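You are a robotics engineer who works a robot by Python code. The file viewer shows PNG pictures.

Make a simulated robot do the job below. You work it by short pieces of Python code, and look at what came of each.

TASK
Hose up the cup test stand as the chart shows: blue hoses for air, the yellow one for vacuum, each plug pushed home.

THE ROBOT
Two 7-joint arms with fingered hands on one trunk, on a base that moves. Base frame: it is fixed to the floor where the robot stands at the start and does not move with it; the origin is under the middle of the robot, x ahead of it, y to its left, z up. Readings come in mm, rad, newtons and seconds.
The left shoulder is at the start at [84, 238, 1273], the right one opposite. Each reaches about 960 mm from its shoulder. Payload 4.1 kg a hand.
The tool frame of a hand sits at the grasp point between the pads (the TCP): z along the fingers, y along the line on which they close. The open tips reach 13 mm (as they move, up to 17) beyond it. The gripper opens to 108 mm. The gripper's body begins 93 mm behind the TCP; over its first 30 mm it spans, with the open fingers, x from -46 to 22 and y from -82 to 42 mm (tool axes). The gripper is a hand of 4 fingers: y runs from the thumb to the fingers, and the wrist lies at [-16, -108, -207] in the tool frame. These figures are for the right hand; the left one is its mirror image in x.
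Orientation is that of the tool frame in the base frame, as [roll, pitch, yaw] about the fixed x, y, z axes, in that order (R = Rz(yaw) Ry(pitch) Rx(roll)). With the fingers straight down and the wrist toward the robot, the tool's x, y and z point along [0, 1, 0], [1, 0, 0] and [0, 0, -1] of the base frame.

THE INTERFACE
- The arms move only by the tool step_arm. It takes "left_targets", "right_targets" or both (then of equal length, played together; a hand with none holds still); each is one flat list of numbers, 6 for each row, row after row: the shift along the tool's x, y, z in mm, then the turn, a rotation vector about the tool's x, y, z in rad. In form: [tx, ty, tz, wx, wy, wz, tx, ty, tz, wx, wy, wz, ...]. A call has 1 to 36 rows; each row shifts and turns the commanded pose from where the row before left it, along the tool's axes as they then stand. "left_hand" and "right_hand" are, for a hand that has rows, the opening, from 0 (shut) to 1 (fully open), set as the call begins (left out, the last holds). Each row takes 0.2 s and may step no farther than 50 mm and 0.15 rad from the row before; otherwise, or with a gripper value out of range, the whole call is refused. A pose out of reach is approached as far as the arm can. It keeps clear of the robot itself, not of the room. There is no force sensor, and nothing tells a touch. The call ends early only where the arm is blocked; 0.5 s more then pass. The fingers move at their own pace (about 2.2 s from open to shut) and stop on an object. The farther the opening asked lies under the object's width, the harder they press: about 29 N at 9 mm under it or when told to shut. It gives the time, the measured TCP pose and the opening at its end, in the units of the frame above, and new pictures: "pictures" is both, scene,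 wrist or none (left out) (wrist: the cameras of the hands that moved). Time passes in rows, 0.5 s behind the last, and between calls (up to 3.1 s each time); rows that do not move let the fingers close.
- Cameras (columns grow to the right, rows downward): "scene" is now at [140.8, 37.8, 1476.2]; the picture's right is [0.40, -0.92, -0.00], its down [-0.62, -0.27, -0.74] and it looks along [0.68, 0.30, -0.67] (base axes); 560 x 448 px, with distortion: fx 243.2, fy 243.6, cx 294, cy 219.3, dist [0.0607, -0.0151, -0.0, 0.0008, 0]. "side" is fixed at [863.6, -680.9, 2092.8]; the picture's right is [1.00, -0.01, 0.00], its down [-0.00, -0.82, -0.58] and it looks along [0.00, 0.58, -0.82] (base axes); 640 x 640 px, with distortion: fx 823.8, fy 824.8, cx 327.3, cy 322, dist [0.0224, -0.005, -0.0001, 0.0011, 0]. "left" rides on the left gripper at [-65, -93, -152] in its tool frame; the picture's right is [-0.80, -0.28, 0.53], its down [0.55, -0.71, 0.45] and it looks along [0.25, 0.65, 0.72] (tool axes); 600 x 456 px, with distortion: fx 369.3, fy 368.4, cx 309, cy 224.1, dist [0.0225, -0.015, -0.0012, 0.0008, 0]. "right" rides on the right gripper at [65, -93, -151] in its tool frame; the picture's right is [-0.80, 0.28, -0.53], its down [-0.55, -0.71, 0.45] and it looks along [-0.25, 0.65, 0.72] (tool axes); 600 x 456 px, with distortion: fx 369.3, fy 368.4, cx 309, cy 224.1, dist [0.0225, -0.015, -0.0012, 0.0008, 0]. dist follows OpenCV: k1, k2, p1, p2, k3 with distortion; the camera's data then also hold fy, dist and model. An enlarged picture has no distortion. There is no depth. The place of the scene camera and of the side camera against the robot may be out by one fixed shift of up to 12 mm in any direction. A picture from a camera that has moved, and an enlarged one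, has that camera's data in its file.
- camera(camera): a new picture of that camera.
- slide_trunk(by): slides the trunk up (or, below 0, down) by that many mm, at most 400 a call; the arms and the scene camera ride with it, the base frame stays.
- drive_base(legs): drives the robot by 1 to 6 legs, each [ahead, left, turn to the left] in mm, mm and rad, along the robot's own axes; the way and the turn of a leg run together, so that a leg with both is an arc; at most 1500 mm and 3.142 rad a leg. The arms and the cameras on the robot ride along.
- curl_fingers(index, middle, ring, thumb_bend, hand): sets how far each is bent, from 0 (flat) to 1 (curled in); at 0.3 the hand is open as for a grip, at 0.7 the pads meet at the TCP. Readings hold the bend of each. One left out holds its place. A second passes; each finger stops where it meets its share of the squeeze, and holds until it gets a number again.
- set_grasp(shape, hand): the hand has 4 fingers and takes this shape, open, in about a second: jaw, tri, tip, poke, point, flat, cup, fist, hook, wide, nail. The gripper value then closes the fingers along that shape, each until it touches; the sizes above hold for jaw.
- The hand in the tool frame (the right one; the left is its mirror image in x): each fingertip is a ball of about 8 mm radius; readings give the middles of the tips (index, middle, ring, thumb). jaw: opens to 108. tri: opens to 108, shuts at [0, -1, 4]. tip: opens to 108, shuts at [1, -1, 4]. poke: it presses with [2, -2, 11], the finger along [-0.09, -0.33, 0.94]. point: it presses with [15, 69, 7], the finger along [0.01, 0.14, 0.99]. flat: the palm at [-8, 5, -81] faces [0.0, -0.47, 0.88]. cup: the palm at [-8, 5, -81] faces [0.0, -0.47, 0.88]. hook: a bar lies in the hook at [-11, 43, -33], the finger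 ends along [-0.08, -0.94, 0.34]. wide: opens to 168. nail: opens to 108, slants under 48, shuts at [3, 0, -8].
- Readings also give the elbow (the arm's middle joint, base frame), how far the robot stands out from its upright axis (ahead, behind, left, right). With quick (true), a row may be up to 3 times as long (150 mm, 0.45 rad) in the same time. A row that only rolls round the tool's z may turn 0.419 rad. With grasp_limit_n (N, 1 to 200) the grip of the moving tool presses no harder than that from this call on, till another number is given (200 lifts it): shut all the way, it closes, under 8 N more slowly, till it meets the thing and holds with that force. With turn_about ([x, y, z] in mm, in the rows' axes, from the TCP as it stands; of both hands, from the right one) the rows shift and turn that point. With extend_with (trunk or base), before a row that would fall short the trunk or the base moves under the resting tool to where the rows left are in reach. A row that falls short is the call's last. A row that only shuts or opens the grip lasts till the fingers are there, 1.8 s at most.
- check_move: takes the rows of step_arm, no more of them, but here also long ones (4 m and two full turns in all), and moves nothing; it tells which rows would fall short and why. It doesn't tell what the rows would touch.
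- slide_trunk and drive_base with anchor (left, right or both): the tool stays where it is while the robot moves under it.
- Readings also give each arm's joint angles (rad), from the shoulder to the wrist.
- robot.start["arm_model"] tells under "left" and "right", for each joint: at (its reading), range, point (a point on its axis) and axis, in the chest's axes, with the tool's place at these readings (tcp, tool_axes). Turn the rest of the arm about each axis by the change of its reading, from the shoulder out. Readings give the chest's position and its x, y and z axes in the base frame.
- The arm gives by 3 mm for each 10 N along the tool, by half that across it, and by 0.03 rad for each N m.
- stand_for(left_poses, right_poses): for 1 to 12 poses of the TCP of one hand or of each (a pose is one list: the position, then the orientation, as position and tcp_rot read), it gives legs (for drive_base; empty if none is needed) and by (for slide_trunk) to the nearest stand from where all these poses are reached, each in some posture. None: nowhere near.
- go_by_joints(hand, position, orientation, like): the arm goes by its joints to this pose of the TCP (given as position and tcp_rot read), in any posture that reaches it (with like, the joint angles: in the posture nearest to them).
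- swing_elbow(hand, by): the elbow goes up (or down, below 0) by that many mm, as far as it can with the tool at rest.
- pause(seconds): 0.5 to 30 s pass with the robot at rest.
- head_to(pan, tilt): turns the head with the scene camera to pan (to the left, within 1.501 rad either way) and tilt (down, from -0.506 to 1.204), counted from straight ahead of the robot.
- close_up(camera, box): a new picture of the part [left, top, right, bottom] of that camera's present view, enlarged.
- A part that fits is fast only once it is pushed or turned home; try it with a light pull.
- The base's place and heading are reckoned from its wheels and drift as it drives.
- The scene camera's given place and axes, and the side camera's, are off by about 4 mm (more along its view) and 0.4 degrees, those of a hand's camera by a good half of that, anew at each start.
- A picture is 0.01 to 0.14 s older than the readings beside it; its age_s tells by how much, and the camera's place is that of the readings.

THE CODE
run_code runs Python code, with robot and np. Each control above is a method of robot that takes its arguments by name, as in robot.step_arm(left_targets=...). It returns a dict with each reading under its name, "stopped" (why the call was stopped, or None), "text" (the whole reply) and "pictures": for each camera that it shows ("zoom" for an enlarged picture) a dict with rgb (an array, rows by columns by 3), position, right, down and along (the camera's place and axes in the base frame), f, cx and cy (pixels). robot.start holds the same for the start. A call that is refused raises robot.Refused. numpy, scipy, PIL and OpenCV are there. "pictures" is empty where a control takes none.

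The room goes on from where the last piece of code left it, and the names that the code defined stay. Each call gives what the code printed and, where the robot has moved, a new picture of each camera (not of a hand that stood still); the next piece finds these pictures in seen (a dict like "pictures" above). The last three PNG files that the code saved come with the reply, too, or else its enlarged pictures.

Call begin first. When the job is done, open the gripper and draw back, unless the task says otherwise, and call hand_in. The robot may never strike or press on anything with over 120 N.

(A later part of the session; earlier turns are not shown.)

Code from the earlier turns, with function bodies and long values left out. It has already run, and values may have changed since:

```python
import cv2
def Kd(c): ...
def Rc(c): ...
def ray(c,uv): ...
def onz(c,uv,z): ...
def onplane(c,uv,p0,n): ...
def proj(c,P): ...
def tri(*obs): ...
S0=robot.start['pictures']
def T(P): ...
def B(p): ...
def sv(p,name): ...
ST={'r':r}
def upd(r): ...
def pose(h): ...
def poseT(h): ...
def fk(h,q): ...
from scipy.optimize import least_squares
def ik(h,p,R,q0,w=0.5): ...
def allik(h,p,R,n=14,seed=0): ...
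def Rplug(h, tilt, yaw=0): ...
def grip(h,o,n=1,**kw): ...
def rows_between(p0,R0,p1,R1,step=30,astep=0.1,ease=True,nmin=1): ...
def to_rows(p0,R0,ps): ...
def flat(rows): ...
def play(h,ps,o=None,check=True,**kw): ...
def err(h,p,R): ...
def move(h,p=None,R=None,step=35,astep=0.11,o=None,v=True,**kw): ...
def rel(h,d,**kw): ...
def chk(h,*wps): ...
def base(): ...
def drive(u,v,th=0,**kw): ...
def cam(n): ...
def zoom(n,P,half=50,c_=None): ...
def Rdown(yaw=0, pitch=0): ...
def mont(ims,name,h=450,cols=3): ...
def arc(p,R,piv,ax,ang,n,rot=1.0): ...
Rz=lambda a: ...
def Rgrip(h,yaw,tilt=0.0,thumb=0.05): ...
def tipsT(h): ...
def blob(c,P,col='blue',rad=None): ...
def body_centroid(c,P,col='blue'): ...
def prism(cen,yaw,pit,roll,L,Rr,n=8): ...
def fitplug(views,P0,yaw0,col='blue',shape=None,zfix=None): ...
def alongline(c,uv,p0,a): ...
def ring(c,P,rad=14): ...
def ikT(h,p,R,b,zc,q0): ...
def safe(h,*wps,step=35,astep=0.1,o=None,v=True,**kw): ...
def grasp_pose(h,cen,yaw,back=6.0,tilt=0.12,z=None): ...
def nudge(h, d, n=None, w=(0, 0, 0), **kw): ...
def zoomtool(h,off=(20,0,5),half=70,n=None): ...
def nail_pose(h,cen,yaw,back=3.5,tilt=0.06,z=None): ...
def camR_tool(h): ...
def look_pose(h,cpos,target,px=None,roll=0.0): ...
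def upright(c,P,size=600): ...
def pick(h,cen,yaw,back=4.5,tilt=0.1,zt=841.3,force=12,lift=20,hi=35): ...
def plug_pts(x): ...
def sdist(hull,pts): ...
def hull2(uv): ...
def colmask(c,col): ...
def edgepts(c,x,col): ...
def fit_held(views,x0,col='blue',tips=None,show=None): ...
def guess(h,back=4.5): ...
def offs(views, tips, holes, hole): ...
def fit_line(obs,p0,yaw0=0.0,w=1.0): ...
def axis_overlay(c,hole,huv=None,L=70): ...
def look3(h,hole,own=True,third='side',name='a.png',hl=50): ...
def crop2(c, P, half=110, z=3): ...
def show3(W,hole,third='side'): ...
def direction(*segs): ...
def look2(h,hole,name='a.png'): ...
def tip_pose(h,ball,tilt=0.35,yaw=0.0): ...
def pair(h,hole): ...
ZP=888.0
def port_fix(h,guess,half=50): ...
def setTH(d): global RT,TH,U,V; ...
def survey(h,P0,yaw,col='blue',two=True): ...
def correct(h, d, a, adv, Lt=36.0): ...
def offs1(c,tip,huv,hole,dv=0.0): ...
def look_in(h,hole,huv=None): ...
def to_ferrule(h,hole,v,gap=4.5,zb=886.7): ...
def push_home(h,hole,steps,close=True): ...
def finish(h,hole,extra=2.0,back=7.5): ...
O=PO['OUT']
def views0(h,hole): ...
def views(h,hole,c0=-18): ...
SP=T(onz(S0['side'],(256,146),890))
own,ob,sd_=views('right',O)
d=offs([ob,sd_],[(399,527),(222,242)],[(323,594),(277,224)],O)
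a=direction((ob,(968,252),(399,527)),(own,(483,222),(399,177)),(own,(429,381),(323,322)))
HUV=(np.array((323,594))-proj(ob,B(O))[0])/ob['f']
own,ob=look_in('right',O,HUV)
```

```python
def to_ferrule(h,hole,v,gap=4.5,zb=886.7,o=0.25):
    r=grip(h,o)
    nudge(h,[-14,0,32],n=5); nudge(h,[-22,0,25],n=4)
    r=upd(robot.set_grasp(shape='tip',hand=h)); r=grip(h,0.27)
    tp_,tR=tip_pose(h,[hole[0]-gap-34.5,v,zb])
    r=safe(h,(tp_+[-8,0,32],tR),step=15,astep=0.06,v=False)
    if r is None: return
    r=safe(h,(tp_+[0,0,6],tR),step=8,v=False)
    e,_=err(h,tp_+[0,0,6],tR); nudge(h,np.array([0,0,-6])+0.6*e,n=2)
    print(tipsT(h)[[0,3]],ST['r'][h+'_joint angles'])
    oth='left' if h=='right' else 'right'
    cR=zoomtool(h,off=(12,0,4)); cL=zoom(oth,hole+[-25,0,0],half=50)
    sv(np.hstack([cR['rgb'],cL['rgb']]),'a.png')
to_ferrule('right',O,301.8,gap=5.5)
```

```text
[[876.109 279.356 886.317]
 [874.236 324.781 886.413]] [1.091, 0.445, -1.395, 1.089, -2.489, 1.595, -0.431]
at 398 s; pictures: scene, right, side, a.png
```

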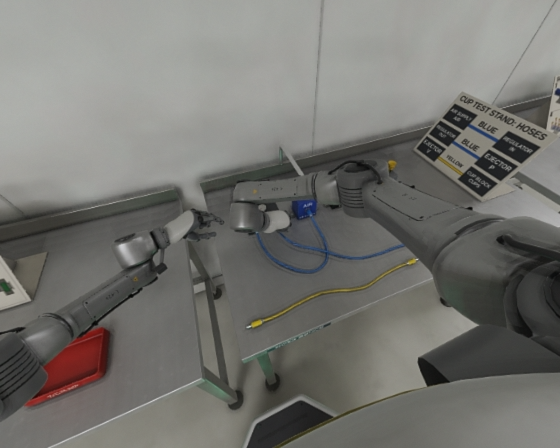

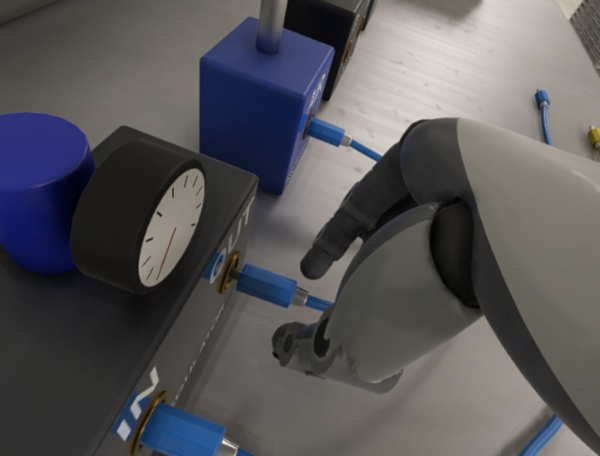

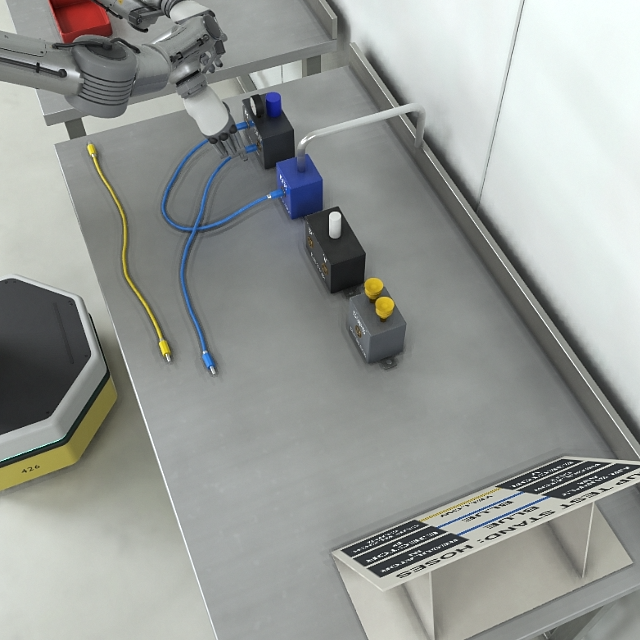

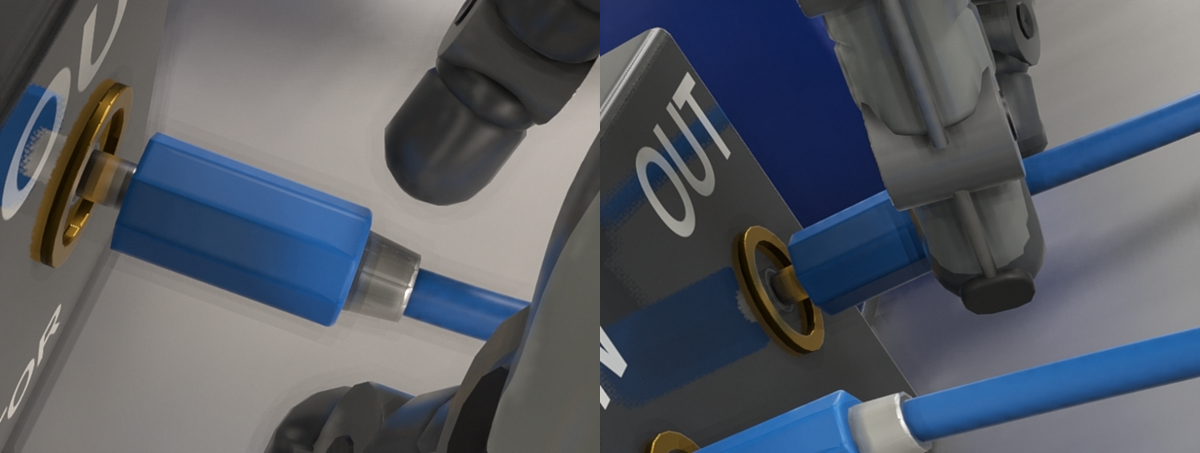

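```python
nudge('right',[-1,0,0.8],n=1)
push_home('right',O,[6,5.5])
```

```text
3.7 [  1.5   9.3   4.3   0.7 -10.3   2.9] [872.381 301.648 890.7  ]
6 [874.019 302.115 891.4  ] 2.6 [  1.1   8.8   4.7   1.3 -11.1   2.8]
5.5 [879.479 303.267 889.7  ] 1.9 [ 1.1  8.8  4.7  0.9 -9.9  2.7]
at 403 s; pictures: scene, right, side, a.png
```

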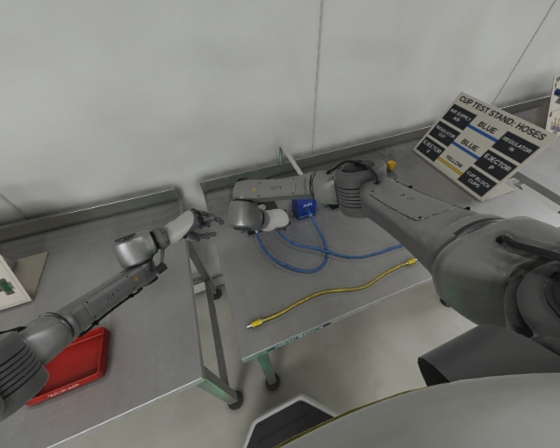

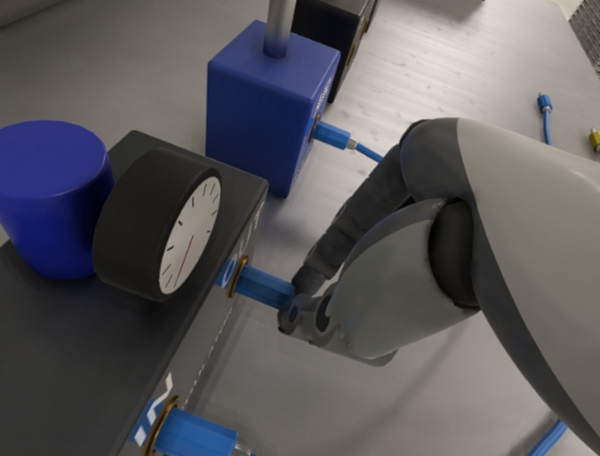

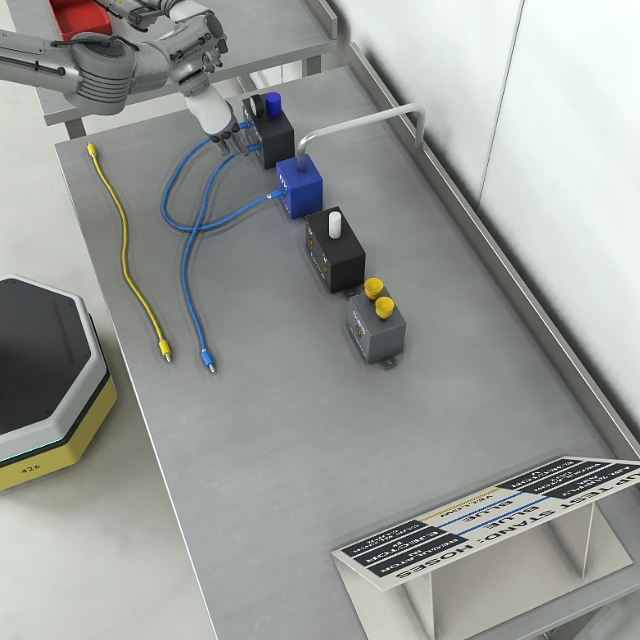

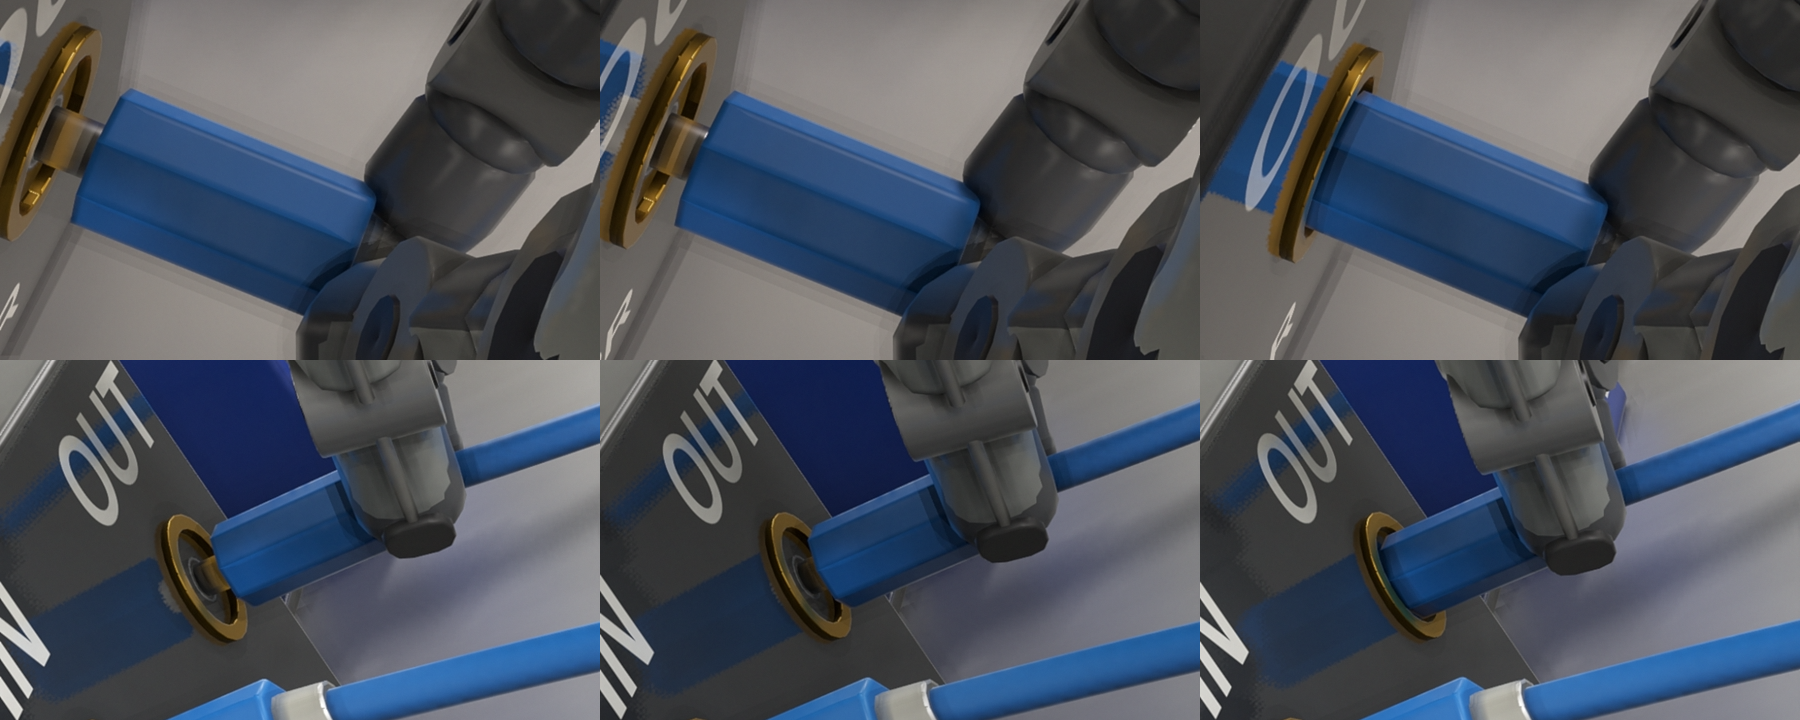

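```python
finish('right',O,extra=1.5,back=8.5)
r=safe('left',([850,560,1080],Rdown(-1.0,0.4)),([740,740,1130],Rdown(-0.3,0.1)))
r=safe('right',([800,290,1060],Rgrip('right',0.5,0.2,0)),([720,230,1160],Rdown(0,0.1)))
r=upd(robot.set_grasp(shape='nail',hand='left')); r=grip('left',0.3)
print(base(),poseT('right')[0],T(r['right_elbow']))
```

```text
[879.623 301.886 892.2  ]
[877.718 302.527 890.7  ]
left at [ 738.2  741.7 1127.8] err [ 1.8 -1.7  2.2] [-0.003  0.001  0.004] q [ 1.61  1.43 -2.16  2.33  0.22 -0.66  1.71] elb [ 458. 1038. 1497.] gap 34.1
right at [ 720.7  227.3 1164.2] err [-0.7  2.7 -4.2] [ 0.005 -0.002 -0.001] q [ 1.48  1.43 -1.52  2.27 -2.26  1.08 -1.71] elb [ 473.  -73. 1490.] gap 31.8
[186.431 478.05    0.011] [ 720.734  227.439 1164.2  ] [ 473.735  -74.622 1489.8  ]
at 421 s; pictures: scene, right, left, side, a.png
```

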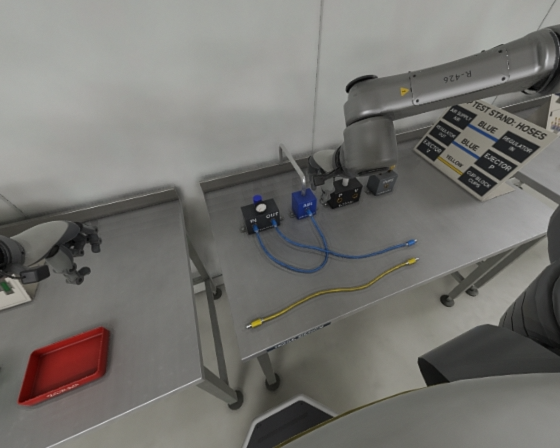

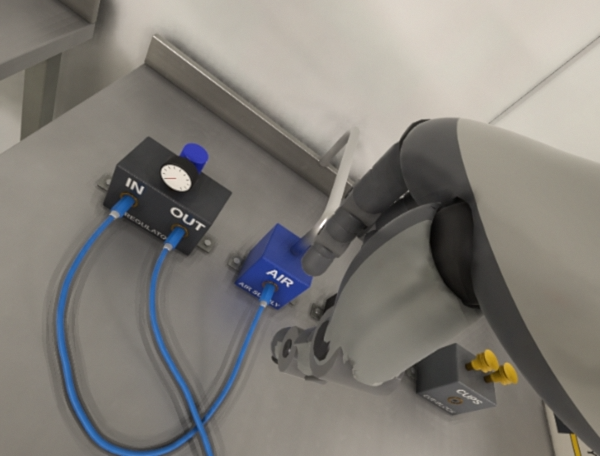

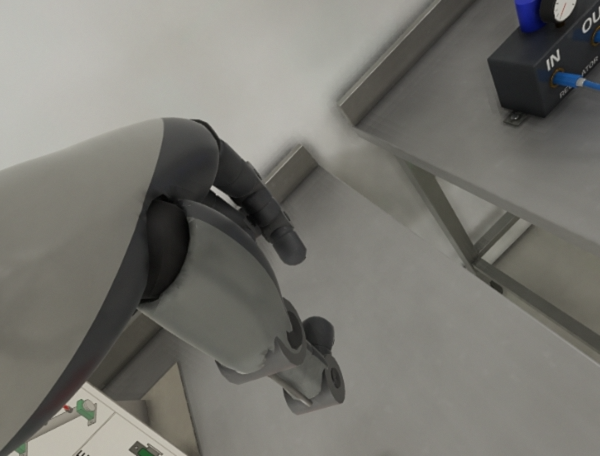

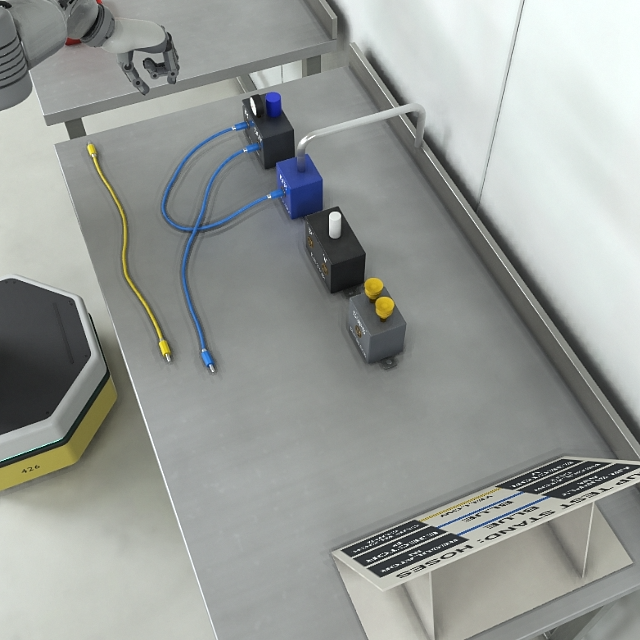

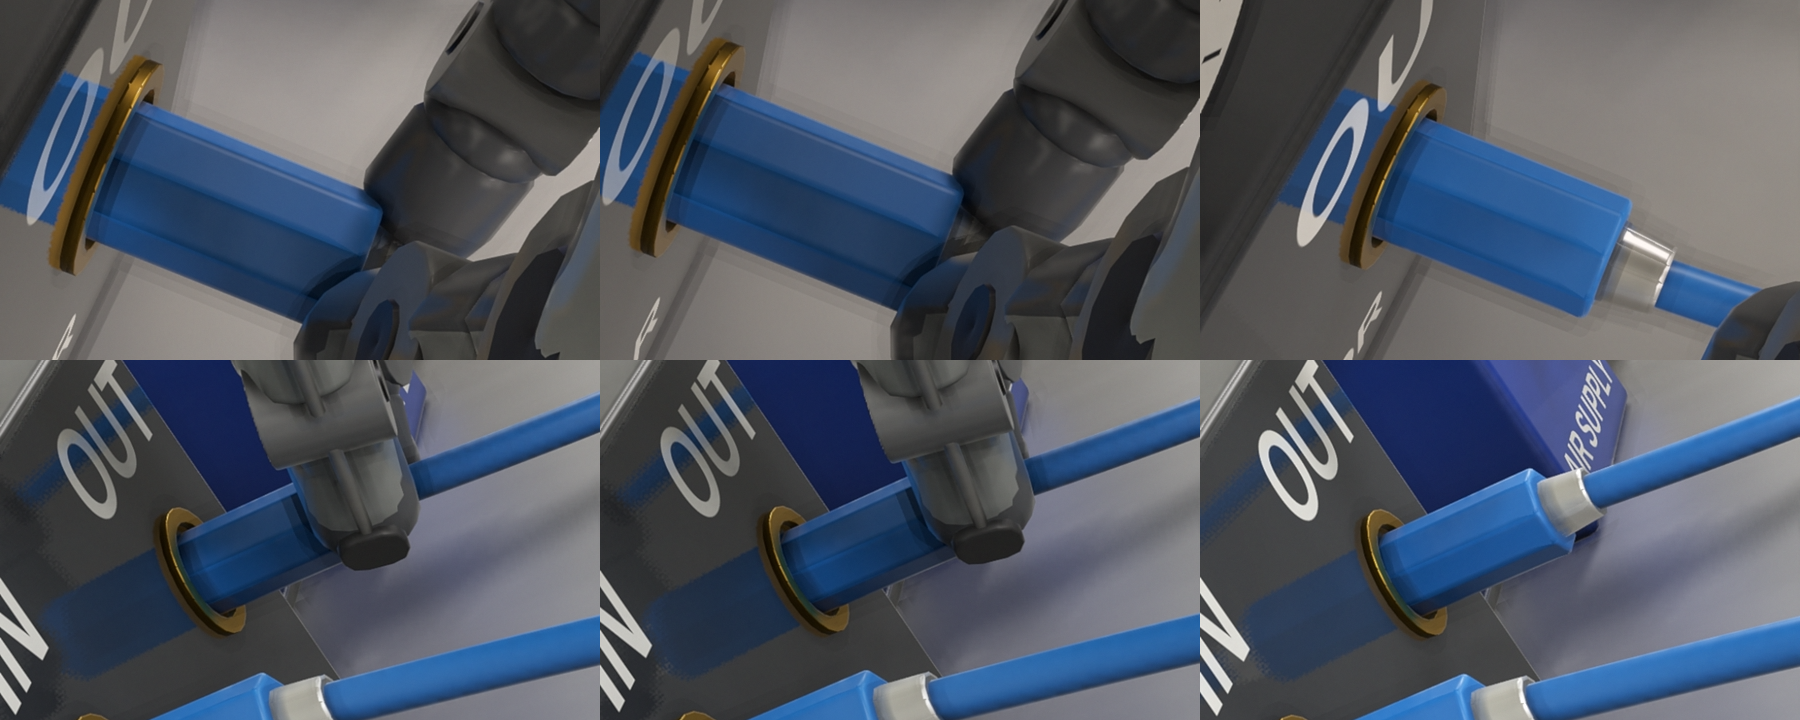

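```python
r=drive(215,-130,0)
r=upd(robot.head_to(pan=0.0,tilt=0.85))
print(poseT('left')[0],poseT('right')[0])
PO={}
for n,g_ in {'P':[915,12,888],'V':[915,-60,888],'CUPS':[915,-216,888]}.items():
    print(n,proj(cam('left'),B(g_)))
```

```text
base [ 219.412 -130.277    0.012] out [616.0, 289.0, 640.0, 634.0]
[ 774.378  134.918 1127.6  ] [ 756.526 -379.525 1162.   ]
P [[440.039 230.351]]
V [[482.49  187.078]]
CUPS [[576.412  91.31 ]]
at 426 s; pictures: scene, right, left, side
```

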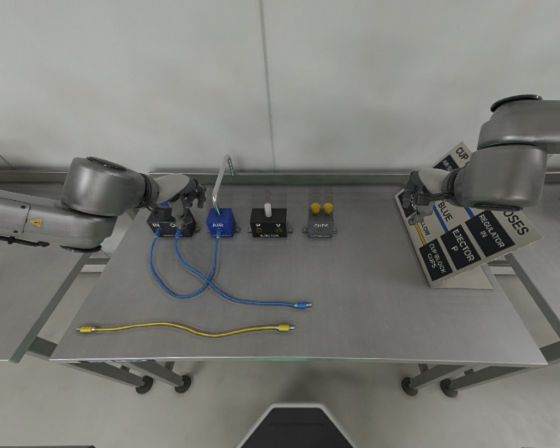

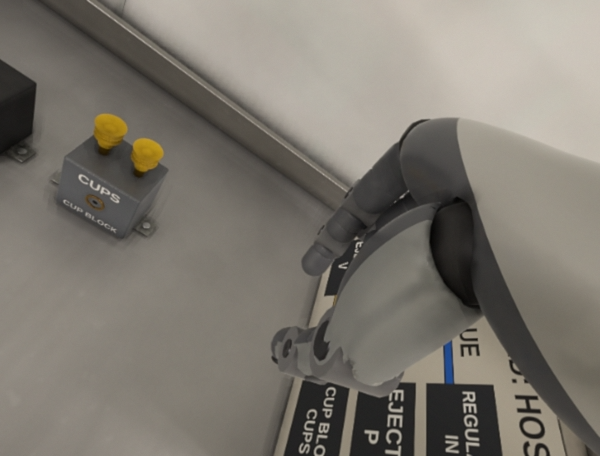

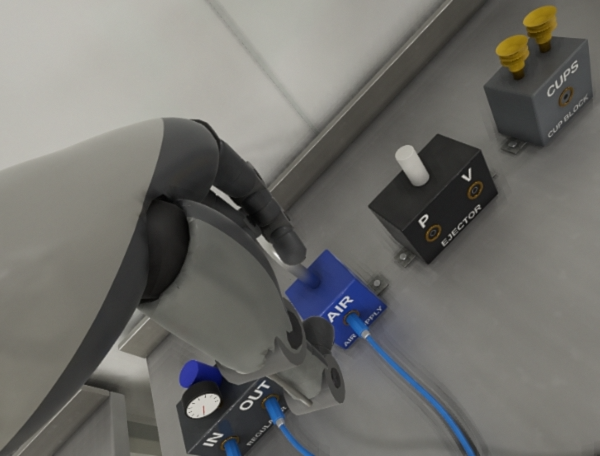

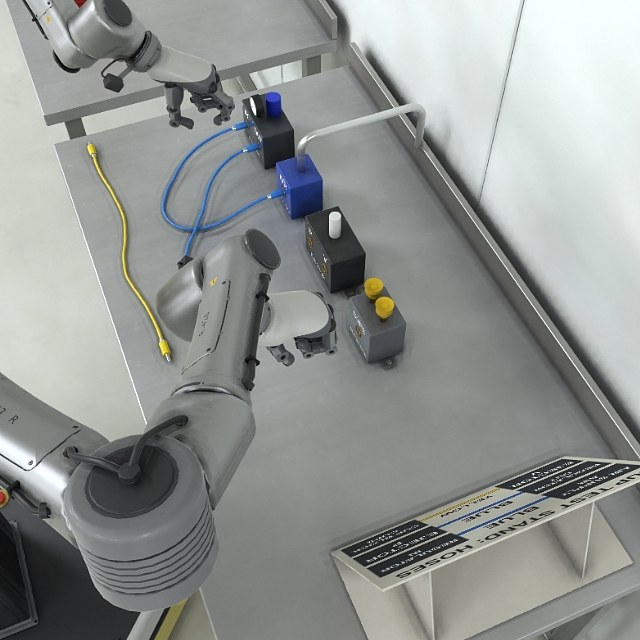

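```python
for n,uv in {'P':(433,233),'V':(475,190),'CUPS':(566,96)}.items(): PO[n]=port_fix('left',T(onz(seen['left'],uv,ZP)))[0]
cr=port_fix('right',T(onz(seen['right'],(95,202),ZP)))[0]
print(PO,cr); dd=PO['P']-PO['CUPS']; dth=np.arctan2(-dd[0],dd[1]); print(dth)
cv_=setTH(dth); PO={k:cv_(v) for k,v in PO.items()}; print(PO,base())
P0=T(onz(seen['scene'],(302,305),848))+[0,10,0]; print(P0,T(onz(seen['scene'],(284,327),848)),T(onz(seen['scene'],(295,327),848)))
r=safe('right',([740,-420,1160],poseT('right')[1]),v=False)
r=safe('left',([680,-80,1030],Rgrip('left',-1.6,0.1,0)),o=0.3)
x=survey('left',P0,-1.62)
print(ST['r']['left_joint angles'],T(ST['r']['left_elbow']))
```

```text
{'P': array([920.032,  19.236, 888.   ]), 'V': array([920.288, -52.642, 888.   ]), 'CUPS': array([ 920.346, -205.996,  888.   ])} [ 921.865 -206.16   888.   ]
0.0013950176603725359
{'P': array([920.058,  17.953, 888.   ]), 'V': array([920.214, -53.925, 888.   ]), 'CUPS': array([ 920.058, -207.28 ,  888.   ])} [ 219.181 -130.451    0.011]
[ 657.01  -137.887  848.   ] [593.069 -95.269 848.   ] [ 593.406 -126.939  848.   ]
left at [ 679.5  -80.9 1030.9] err [ 0.5  0.9 -0.9] [-0.002  0.006  0.003] q [ 1.4   0.73 -2.01  2.42  0.3  -1.43  2.31] elb [ 659.  261. 1366.] gap 33.2
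plug [ 661.897 -135.733  847.072   -1.553    0.045   -0.043] 0.21
[1.213, 0.546, -2.094, 2.098, 0.145, -1.319, 2.351] [ 651.967  218.914 1282.1  ]
at 434 s; pictures: scene, right, left, side, a.png
```

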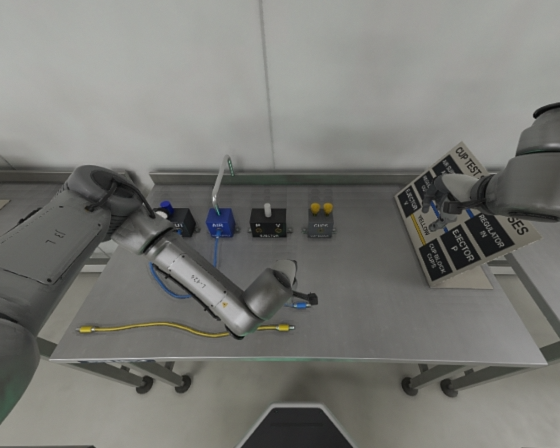

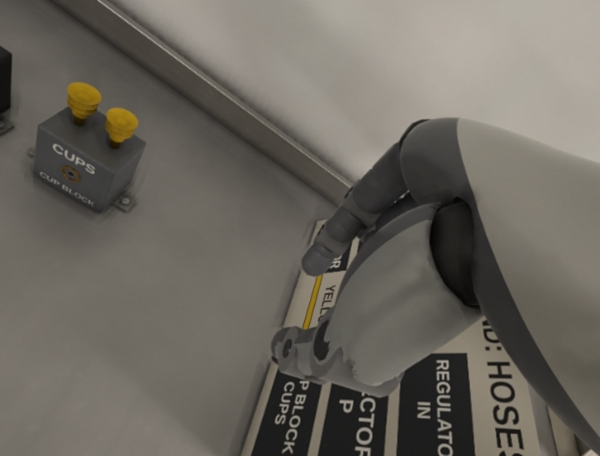

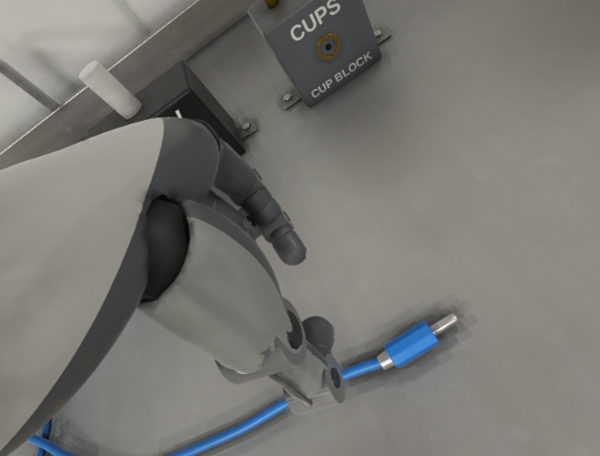

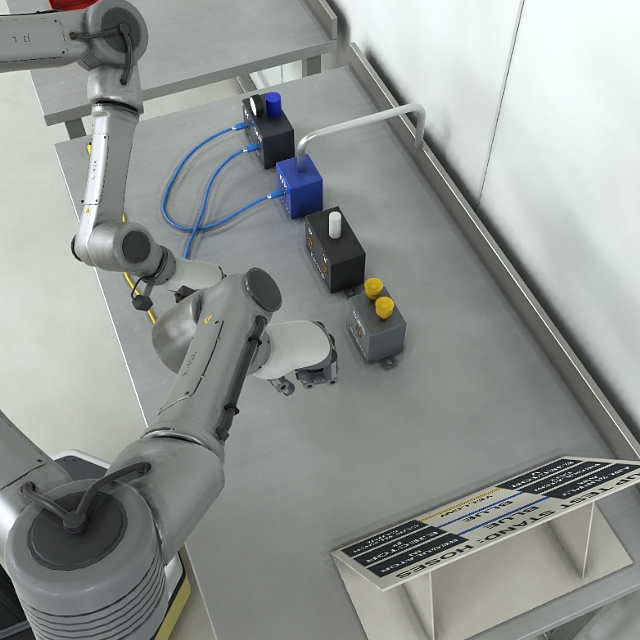

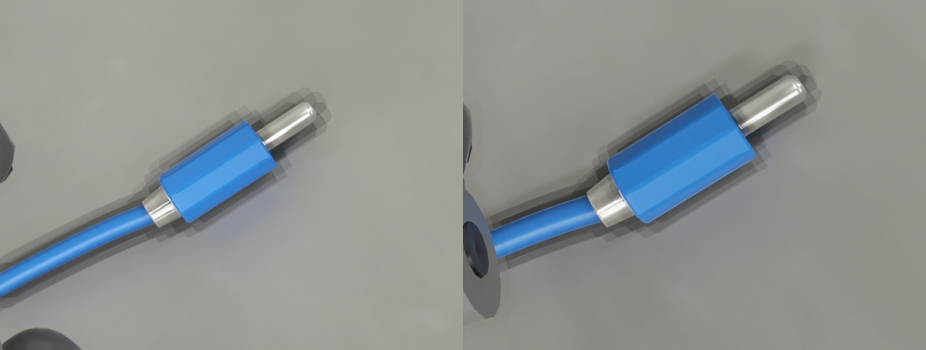

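```python
PL=x.copy(); Pp=PO['P']
lp,lR,a_=look_pose('right',[752,Pp[1]-350,995],Pp+[-28,0,-2]); print(lp,a_,lp+lR@[-16,-108,-207])
r=safe('right',([780,-330,1090],Rdown(0.6,0.4)),(lp,lR),o=0.3)
def pick(h,cen,yaw,back=4.5,tilt=0.1,zt=841.3,force=15,lift=20,hi=35,o=0.3):
    gp,gR=nail_pose(h,cen,yaw,back=back,tilt=tilt,z=zt)
    r=safe(h,(gp+[0,0,hi],gR),o=o,step=25,astep=0.08,v=False)
    if r is None: return None
    r=safe(h,(gp+[0,0,14],gR),step=10,v=False)
    e1,a1=err(h,gp+[0,0,14],gR)
    nudge(h,np.array([0,0,-8])+0.5*e1,w=0.5*a1)
    e2,_=err(h,gp+[0,0,6],gR)
    p=nudge(h,np.array([0,0,-7.5])+0.5*e2,n=3)
    print('down',p,'target',gp)
    r=grip(h,0.0,grasp_limit_n=force); r=upd(robot.pause(seconds=0.6))
    print('gap',r[h+'_finger_gap'],np.array(r[h+'_fingertips'])[[0,3]].ravel(),poseT(h)[0])
    if lift: nudge(h,[0,0,lift],n=4); print('lifted gap',ST['r'][h+'_finger_gap'],np.array(ST['r'][h+'_fingertips'])[[0,3]].ravel(),poseT(h)[0])
    return ST['r']
gp,gR=nail_pose('left',PL[:3],PL[3],back=4.5,tilt=0.1,z=841)
path=[([705,-75,872],Rgrip('left',-0.9,0.1,0)),([780,0,876],Rgrip('left',-0.25,0.1,0)),(Pp+[-58,0,-10],Rgrip('left',0.03,0.1,0))]
c_=chk('left',(gp,gR),*path,(Pp+[-20,0,-8],Rgrip('left',0.08,0.1,0)),(Pp+[-35,0,3],Rgrip('left',0,0.35,0)))
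if r and c_['text'].startswith('every'):
    r=pick('left',PL[:3],PL[3],zt=840.5,o=0.27)
    if 7<r['left_finger_gap']<15:
        r=safe('left',*path,step=20,astep=0.08)
        SP=T(onz(S0['side'],(310,238),890))
        own,ob,sd_=views('left',Pp,c0=-22)
```

```text
[ 878.447 -196.449  958.957] [1.178 0.814] [ 807.343 -410.155 1022.538]
right at [ 876.7 -195.6  955.1] err [ 1.7 -0.8  3.9] [-0.002 -0.     0.003] q [ 1.03  0.76 -1.61  1.12 -2.54 -0.74 -2.46] elb [ 618. -549. 1263.] gap 31.8
every row is in reach
left fingertips at the last pose, as now bent (base frame): [[787.0, 401.0, 900.0], [777.0, 365.0, 937.0], [760.0, 353.0, 939.0], [806.0, 355.0, 901.0]]
down [ 663.912 -132.216  839.8  ] target [ 662.8   -130.323  840.5  ]
gap 11.6 [ -2.7  12.7  -8.3  -2.4 -12.3  -9.2] [ 662.571 -131.058  838.3  ]
lifted gap 9.8 [ -2.4  13.3  -8.   -2.4 -12.3  -9.2] [ 662.322 -130.396  858.9  ]
left at [860.9  17.1 879.4] err [ 1.1  0.9 -1.4] [-0.002  0.003 -0.001] q [ 1.    0.36 -1.47  1.32  0.82 -1.79  2.87] elb [ 630.  167. 1198.] gap 10.4
at 451 s; pictures: scene, right, left, side, a.png
```

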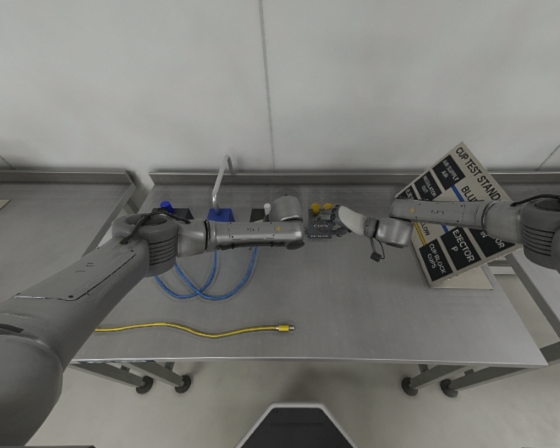

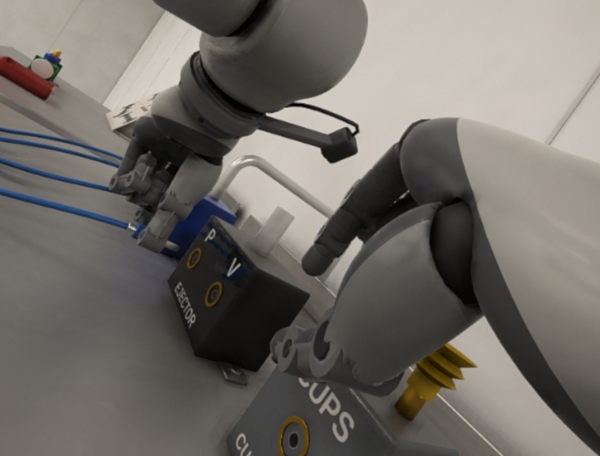

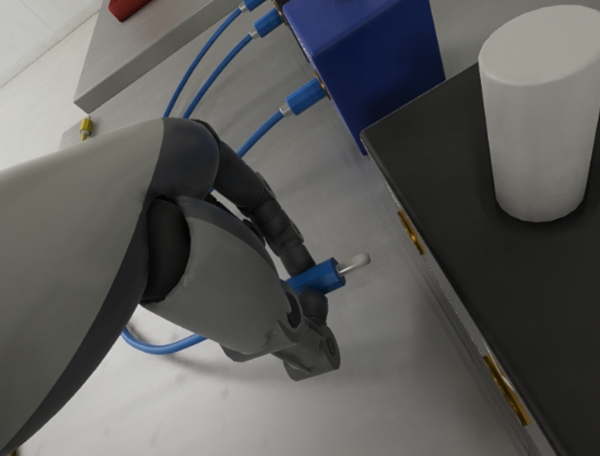

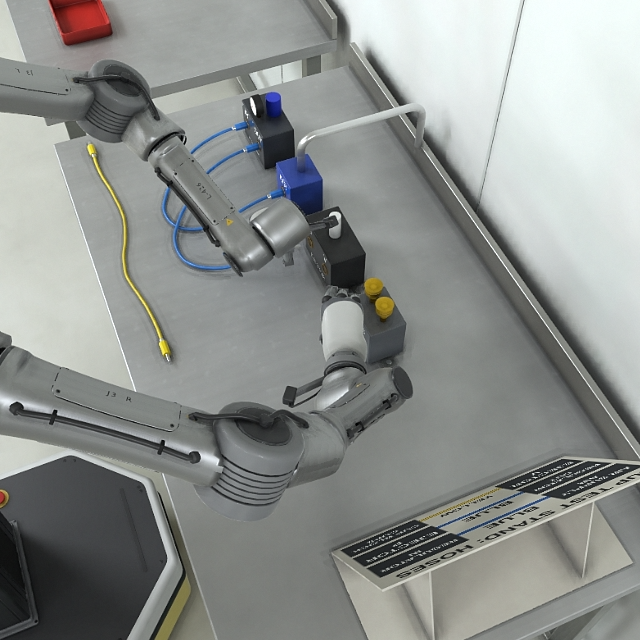

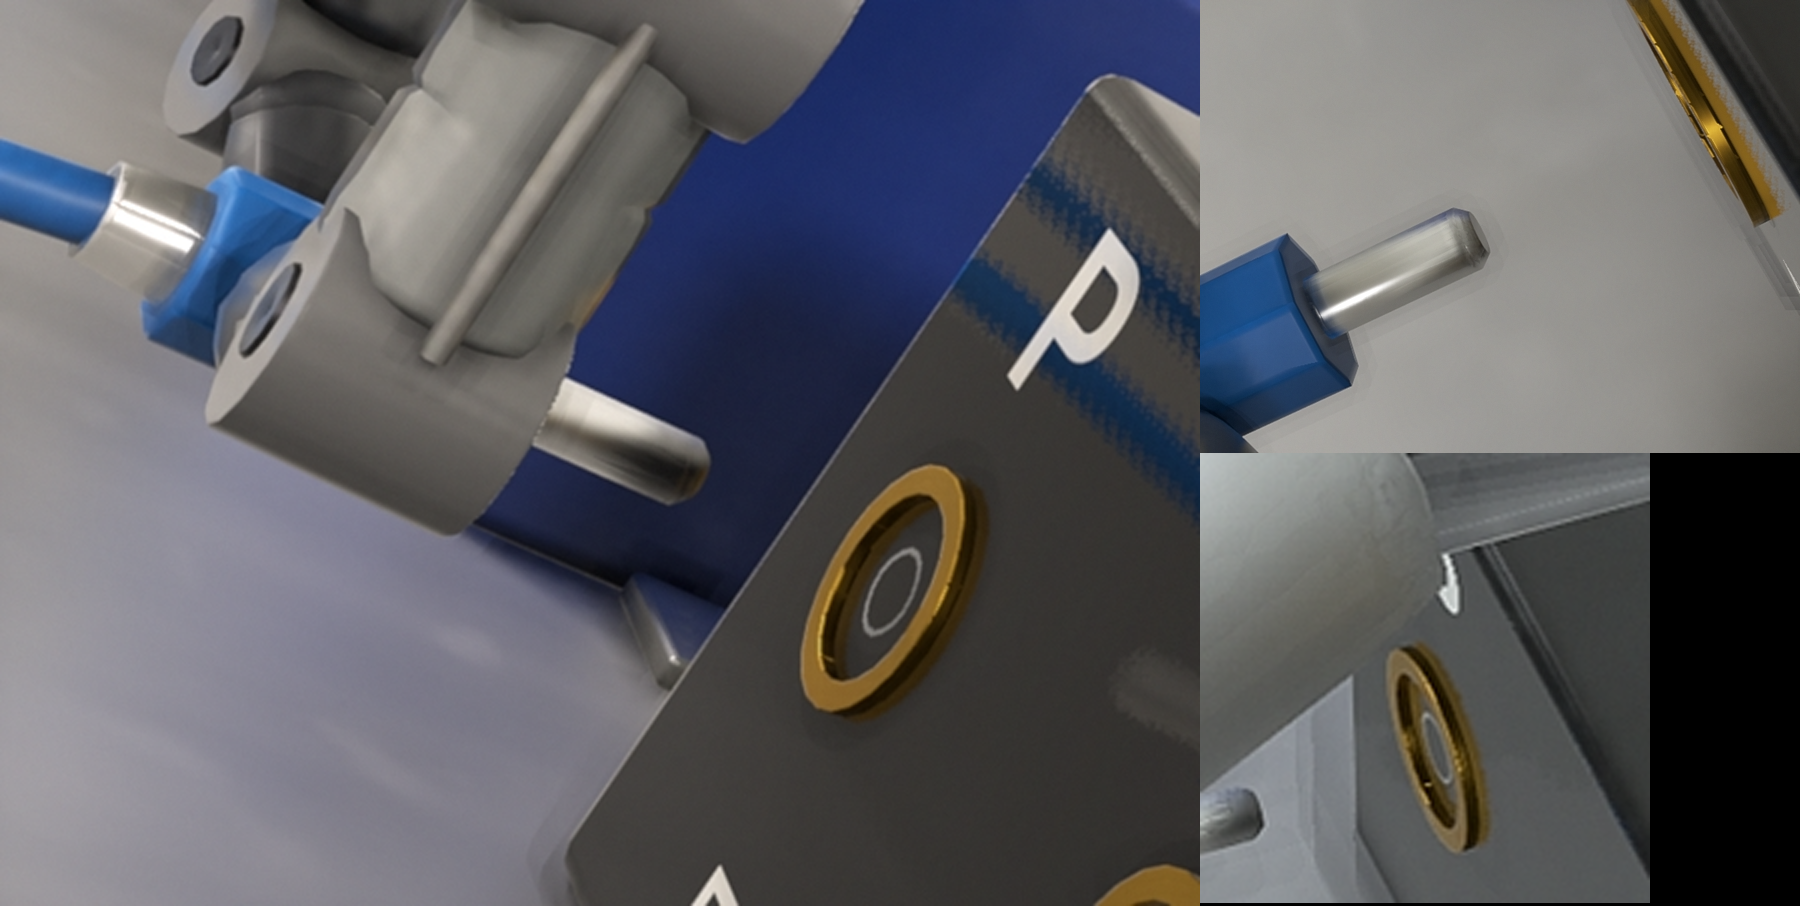

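```python
offs([own,ob],[(278,232),(696,477)],[(505,106),(892,592)],Pp)
d=offs([own,ob,sd_],[(278,232),(696,477),(59,359)],[(505,106),(892,592),(237,295)],Pp)
a=direction((ob,(96,208),(696,477)),(own,(0,273),(87,234)),(own,(42,436),(152,385)))
print(correct('left',d,a,-d[0]-8))
own,ob,sd_=views('left',Pp)
print(ST['r']['left_joint angles'])
```

```text
tip-hole [-21.87  -2.63   2.79] res [ 0.13  0.02 -0.07 -0.1 ]
tip-hole [-22.01  -2.61   2.74] res [ 0.01  0.1  -0.24 -0.12  0.3  -0.13]
dir yaw -0.076 pitch 0.032
corr [14.01 -0.05 -1.6 ] [-0.     0.032  0.076]
[875.738  17.523 876.2  ]
[1.023, 0.302, -1.443, 1.162, 0.876, -1.789, 2.838]
at 452 s; pictures: scene, left, side, a.png
```

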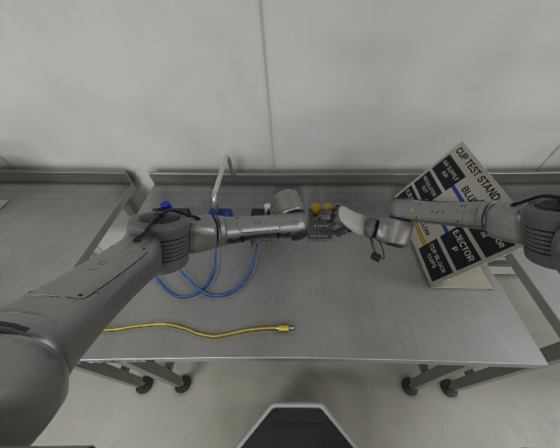

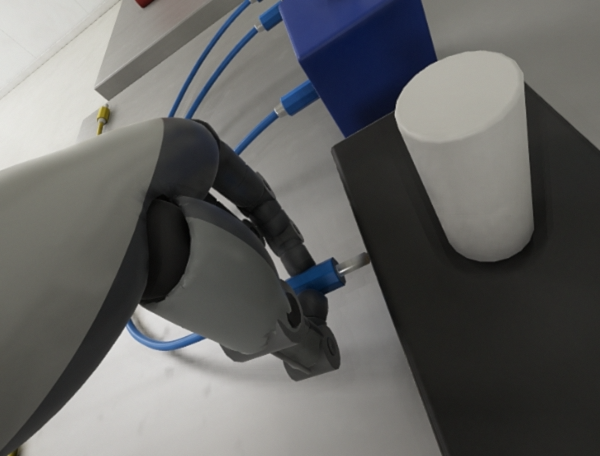

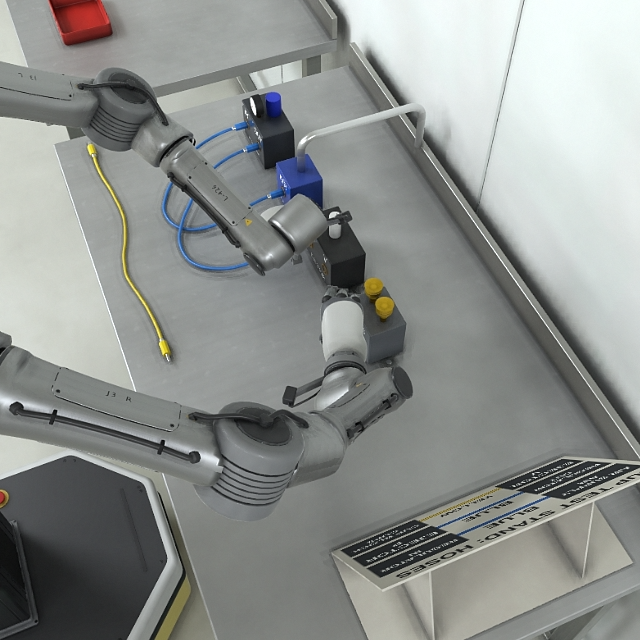

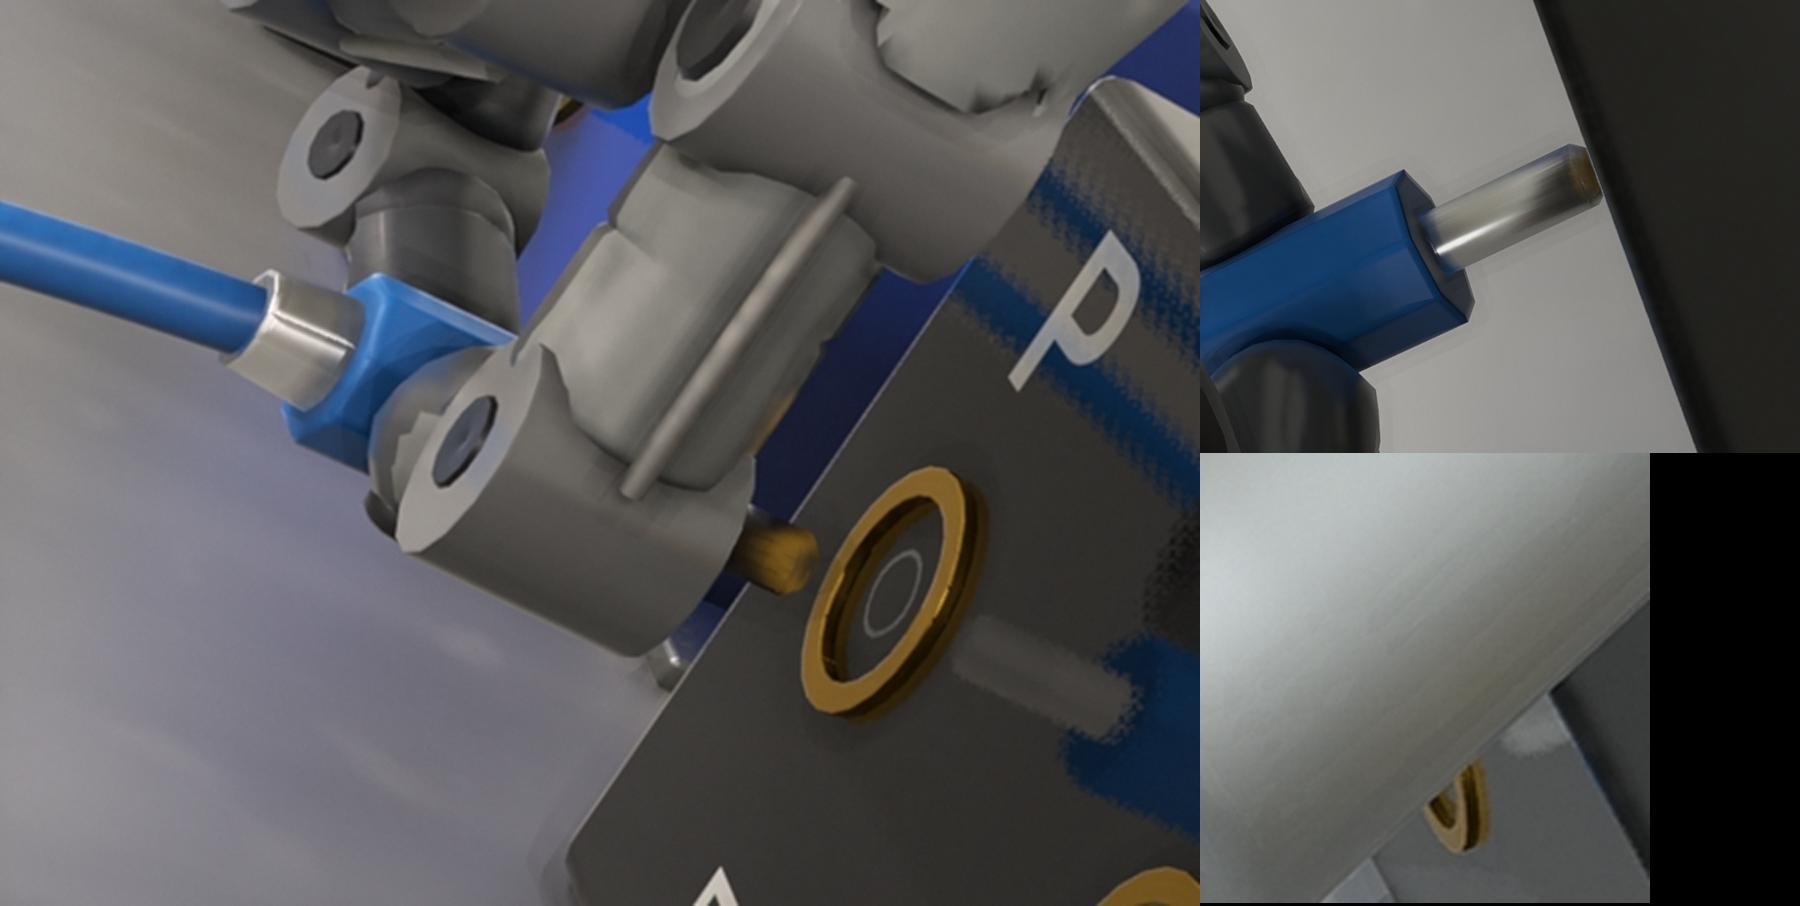

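```python
d=offs1(ob,(806,567),(892,593),Pp)
def offs_mirror(c,tip,mir,huv,hole):
    def res(z):
        uv=proj(c,np.array([B(hole+z),B(hole+z*[-1,1,1]),B(hole)])); return np.r_[(uv[0]-uv[2])-(np.array(tip,float)-huv),(uv[1]-uv[2])-(np.array(mir,float)-huv)]
    s=least_squares(res,[-8,0,0]); print('mirror',s.x.round(2),s.fun.round(1)); return s.x
offs_mirror(ob,(806,567),(965,645),(892,593),Pp)
a=direction((ob,(247,317),(806,567)),(own,(113,210),(204,170)),(own,(160,372),(268,321)))
HUV=(np.array((892,593))-proj(ob,B(Pp))[0])/ob['f']
print(nudge('left',[-d[0]-3.5,0,-d[2]],n=3))
print(nudge('left',[8.5,0,0],n=5))
own,ob=look_in('left',Pp,HUV); print(ST['r']['left_finger_gap'])
```

```text
tip-hole u,z [-7.96 -1.07] (v taken as 0.0)
mirror [-8.2  -0.62 -1.09] [-1.   2.3  1.1 -2.3]
dir yaw -0.009 pitch 0.007
[880.695  17.799 878.7  ]
[888.864  18.375 878.4  ]
10.5
at 455 s; pictures: scene, left, side, a.png
```

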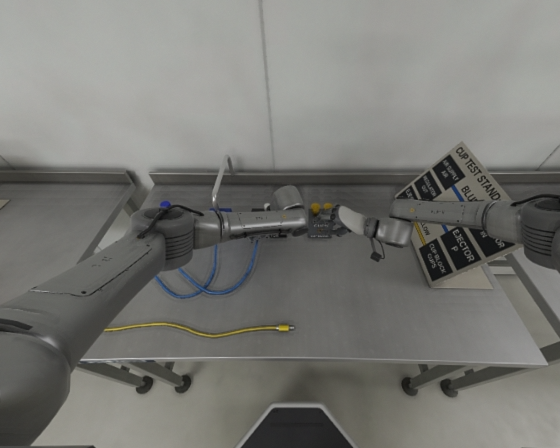

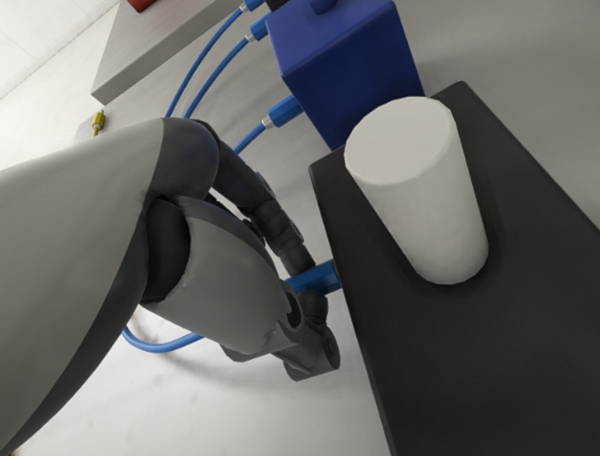

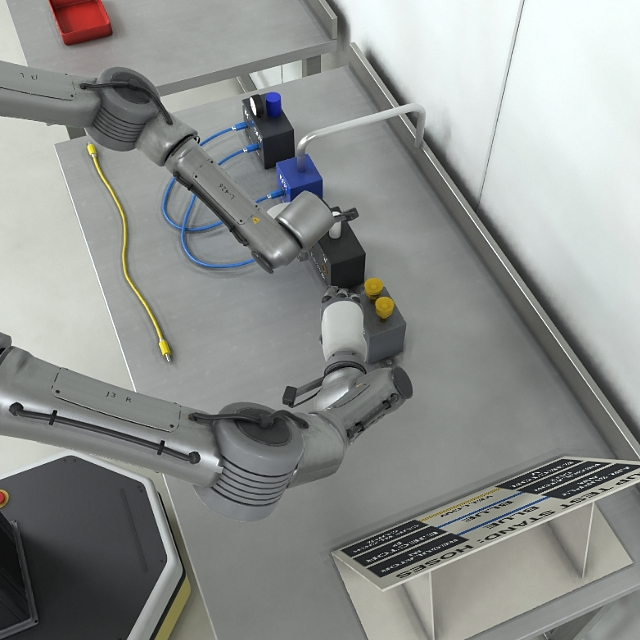

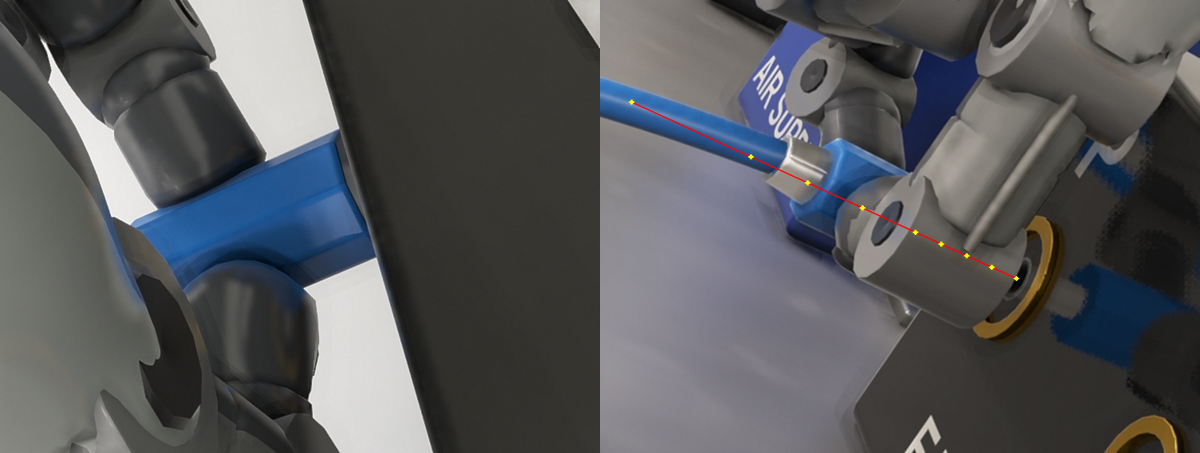

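```python
print(nudge('left',[5.5,-0.8,-0.5],n=4))
own,ob=look_in('left',Pp,HUV); print(ST['r']['left_finger_gap'])
import shutil; shutil.copy('a.png','b.png')
p=poseT('left')[0]
if p[0]>Pp[0]-28.5: to_ferrule('left',Pp,18.0,gap=5.5)
```

```text
[892.547  16.813 875.5  ]
10.8
[[879.096  40.788 887.176]
 [877.949  -3.356 888.21 ]] [0.935, 0.391, -1.466, 1.408, 0.552, -1.799, 3.0]
at 468 s; pictures: scene, left, side, b.png, a.png
```

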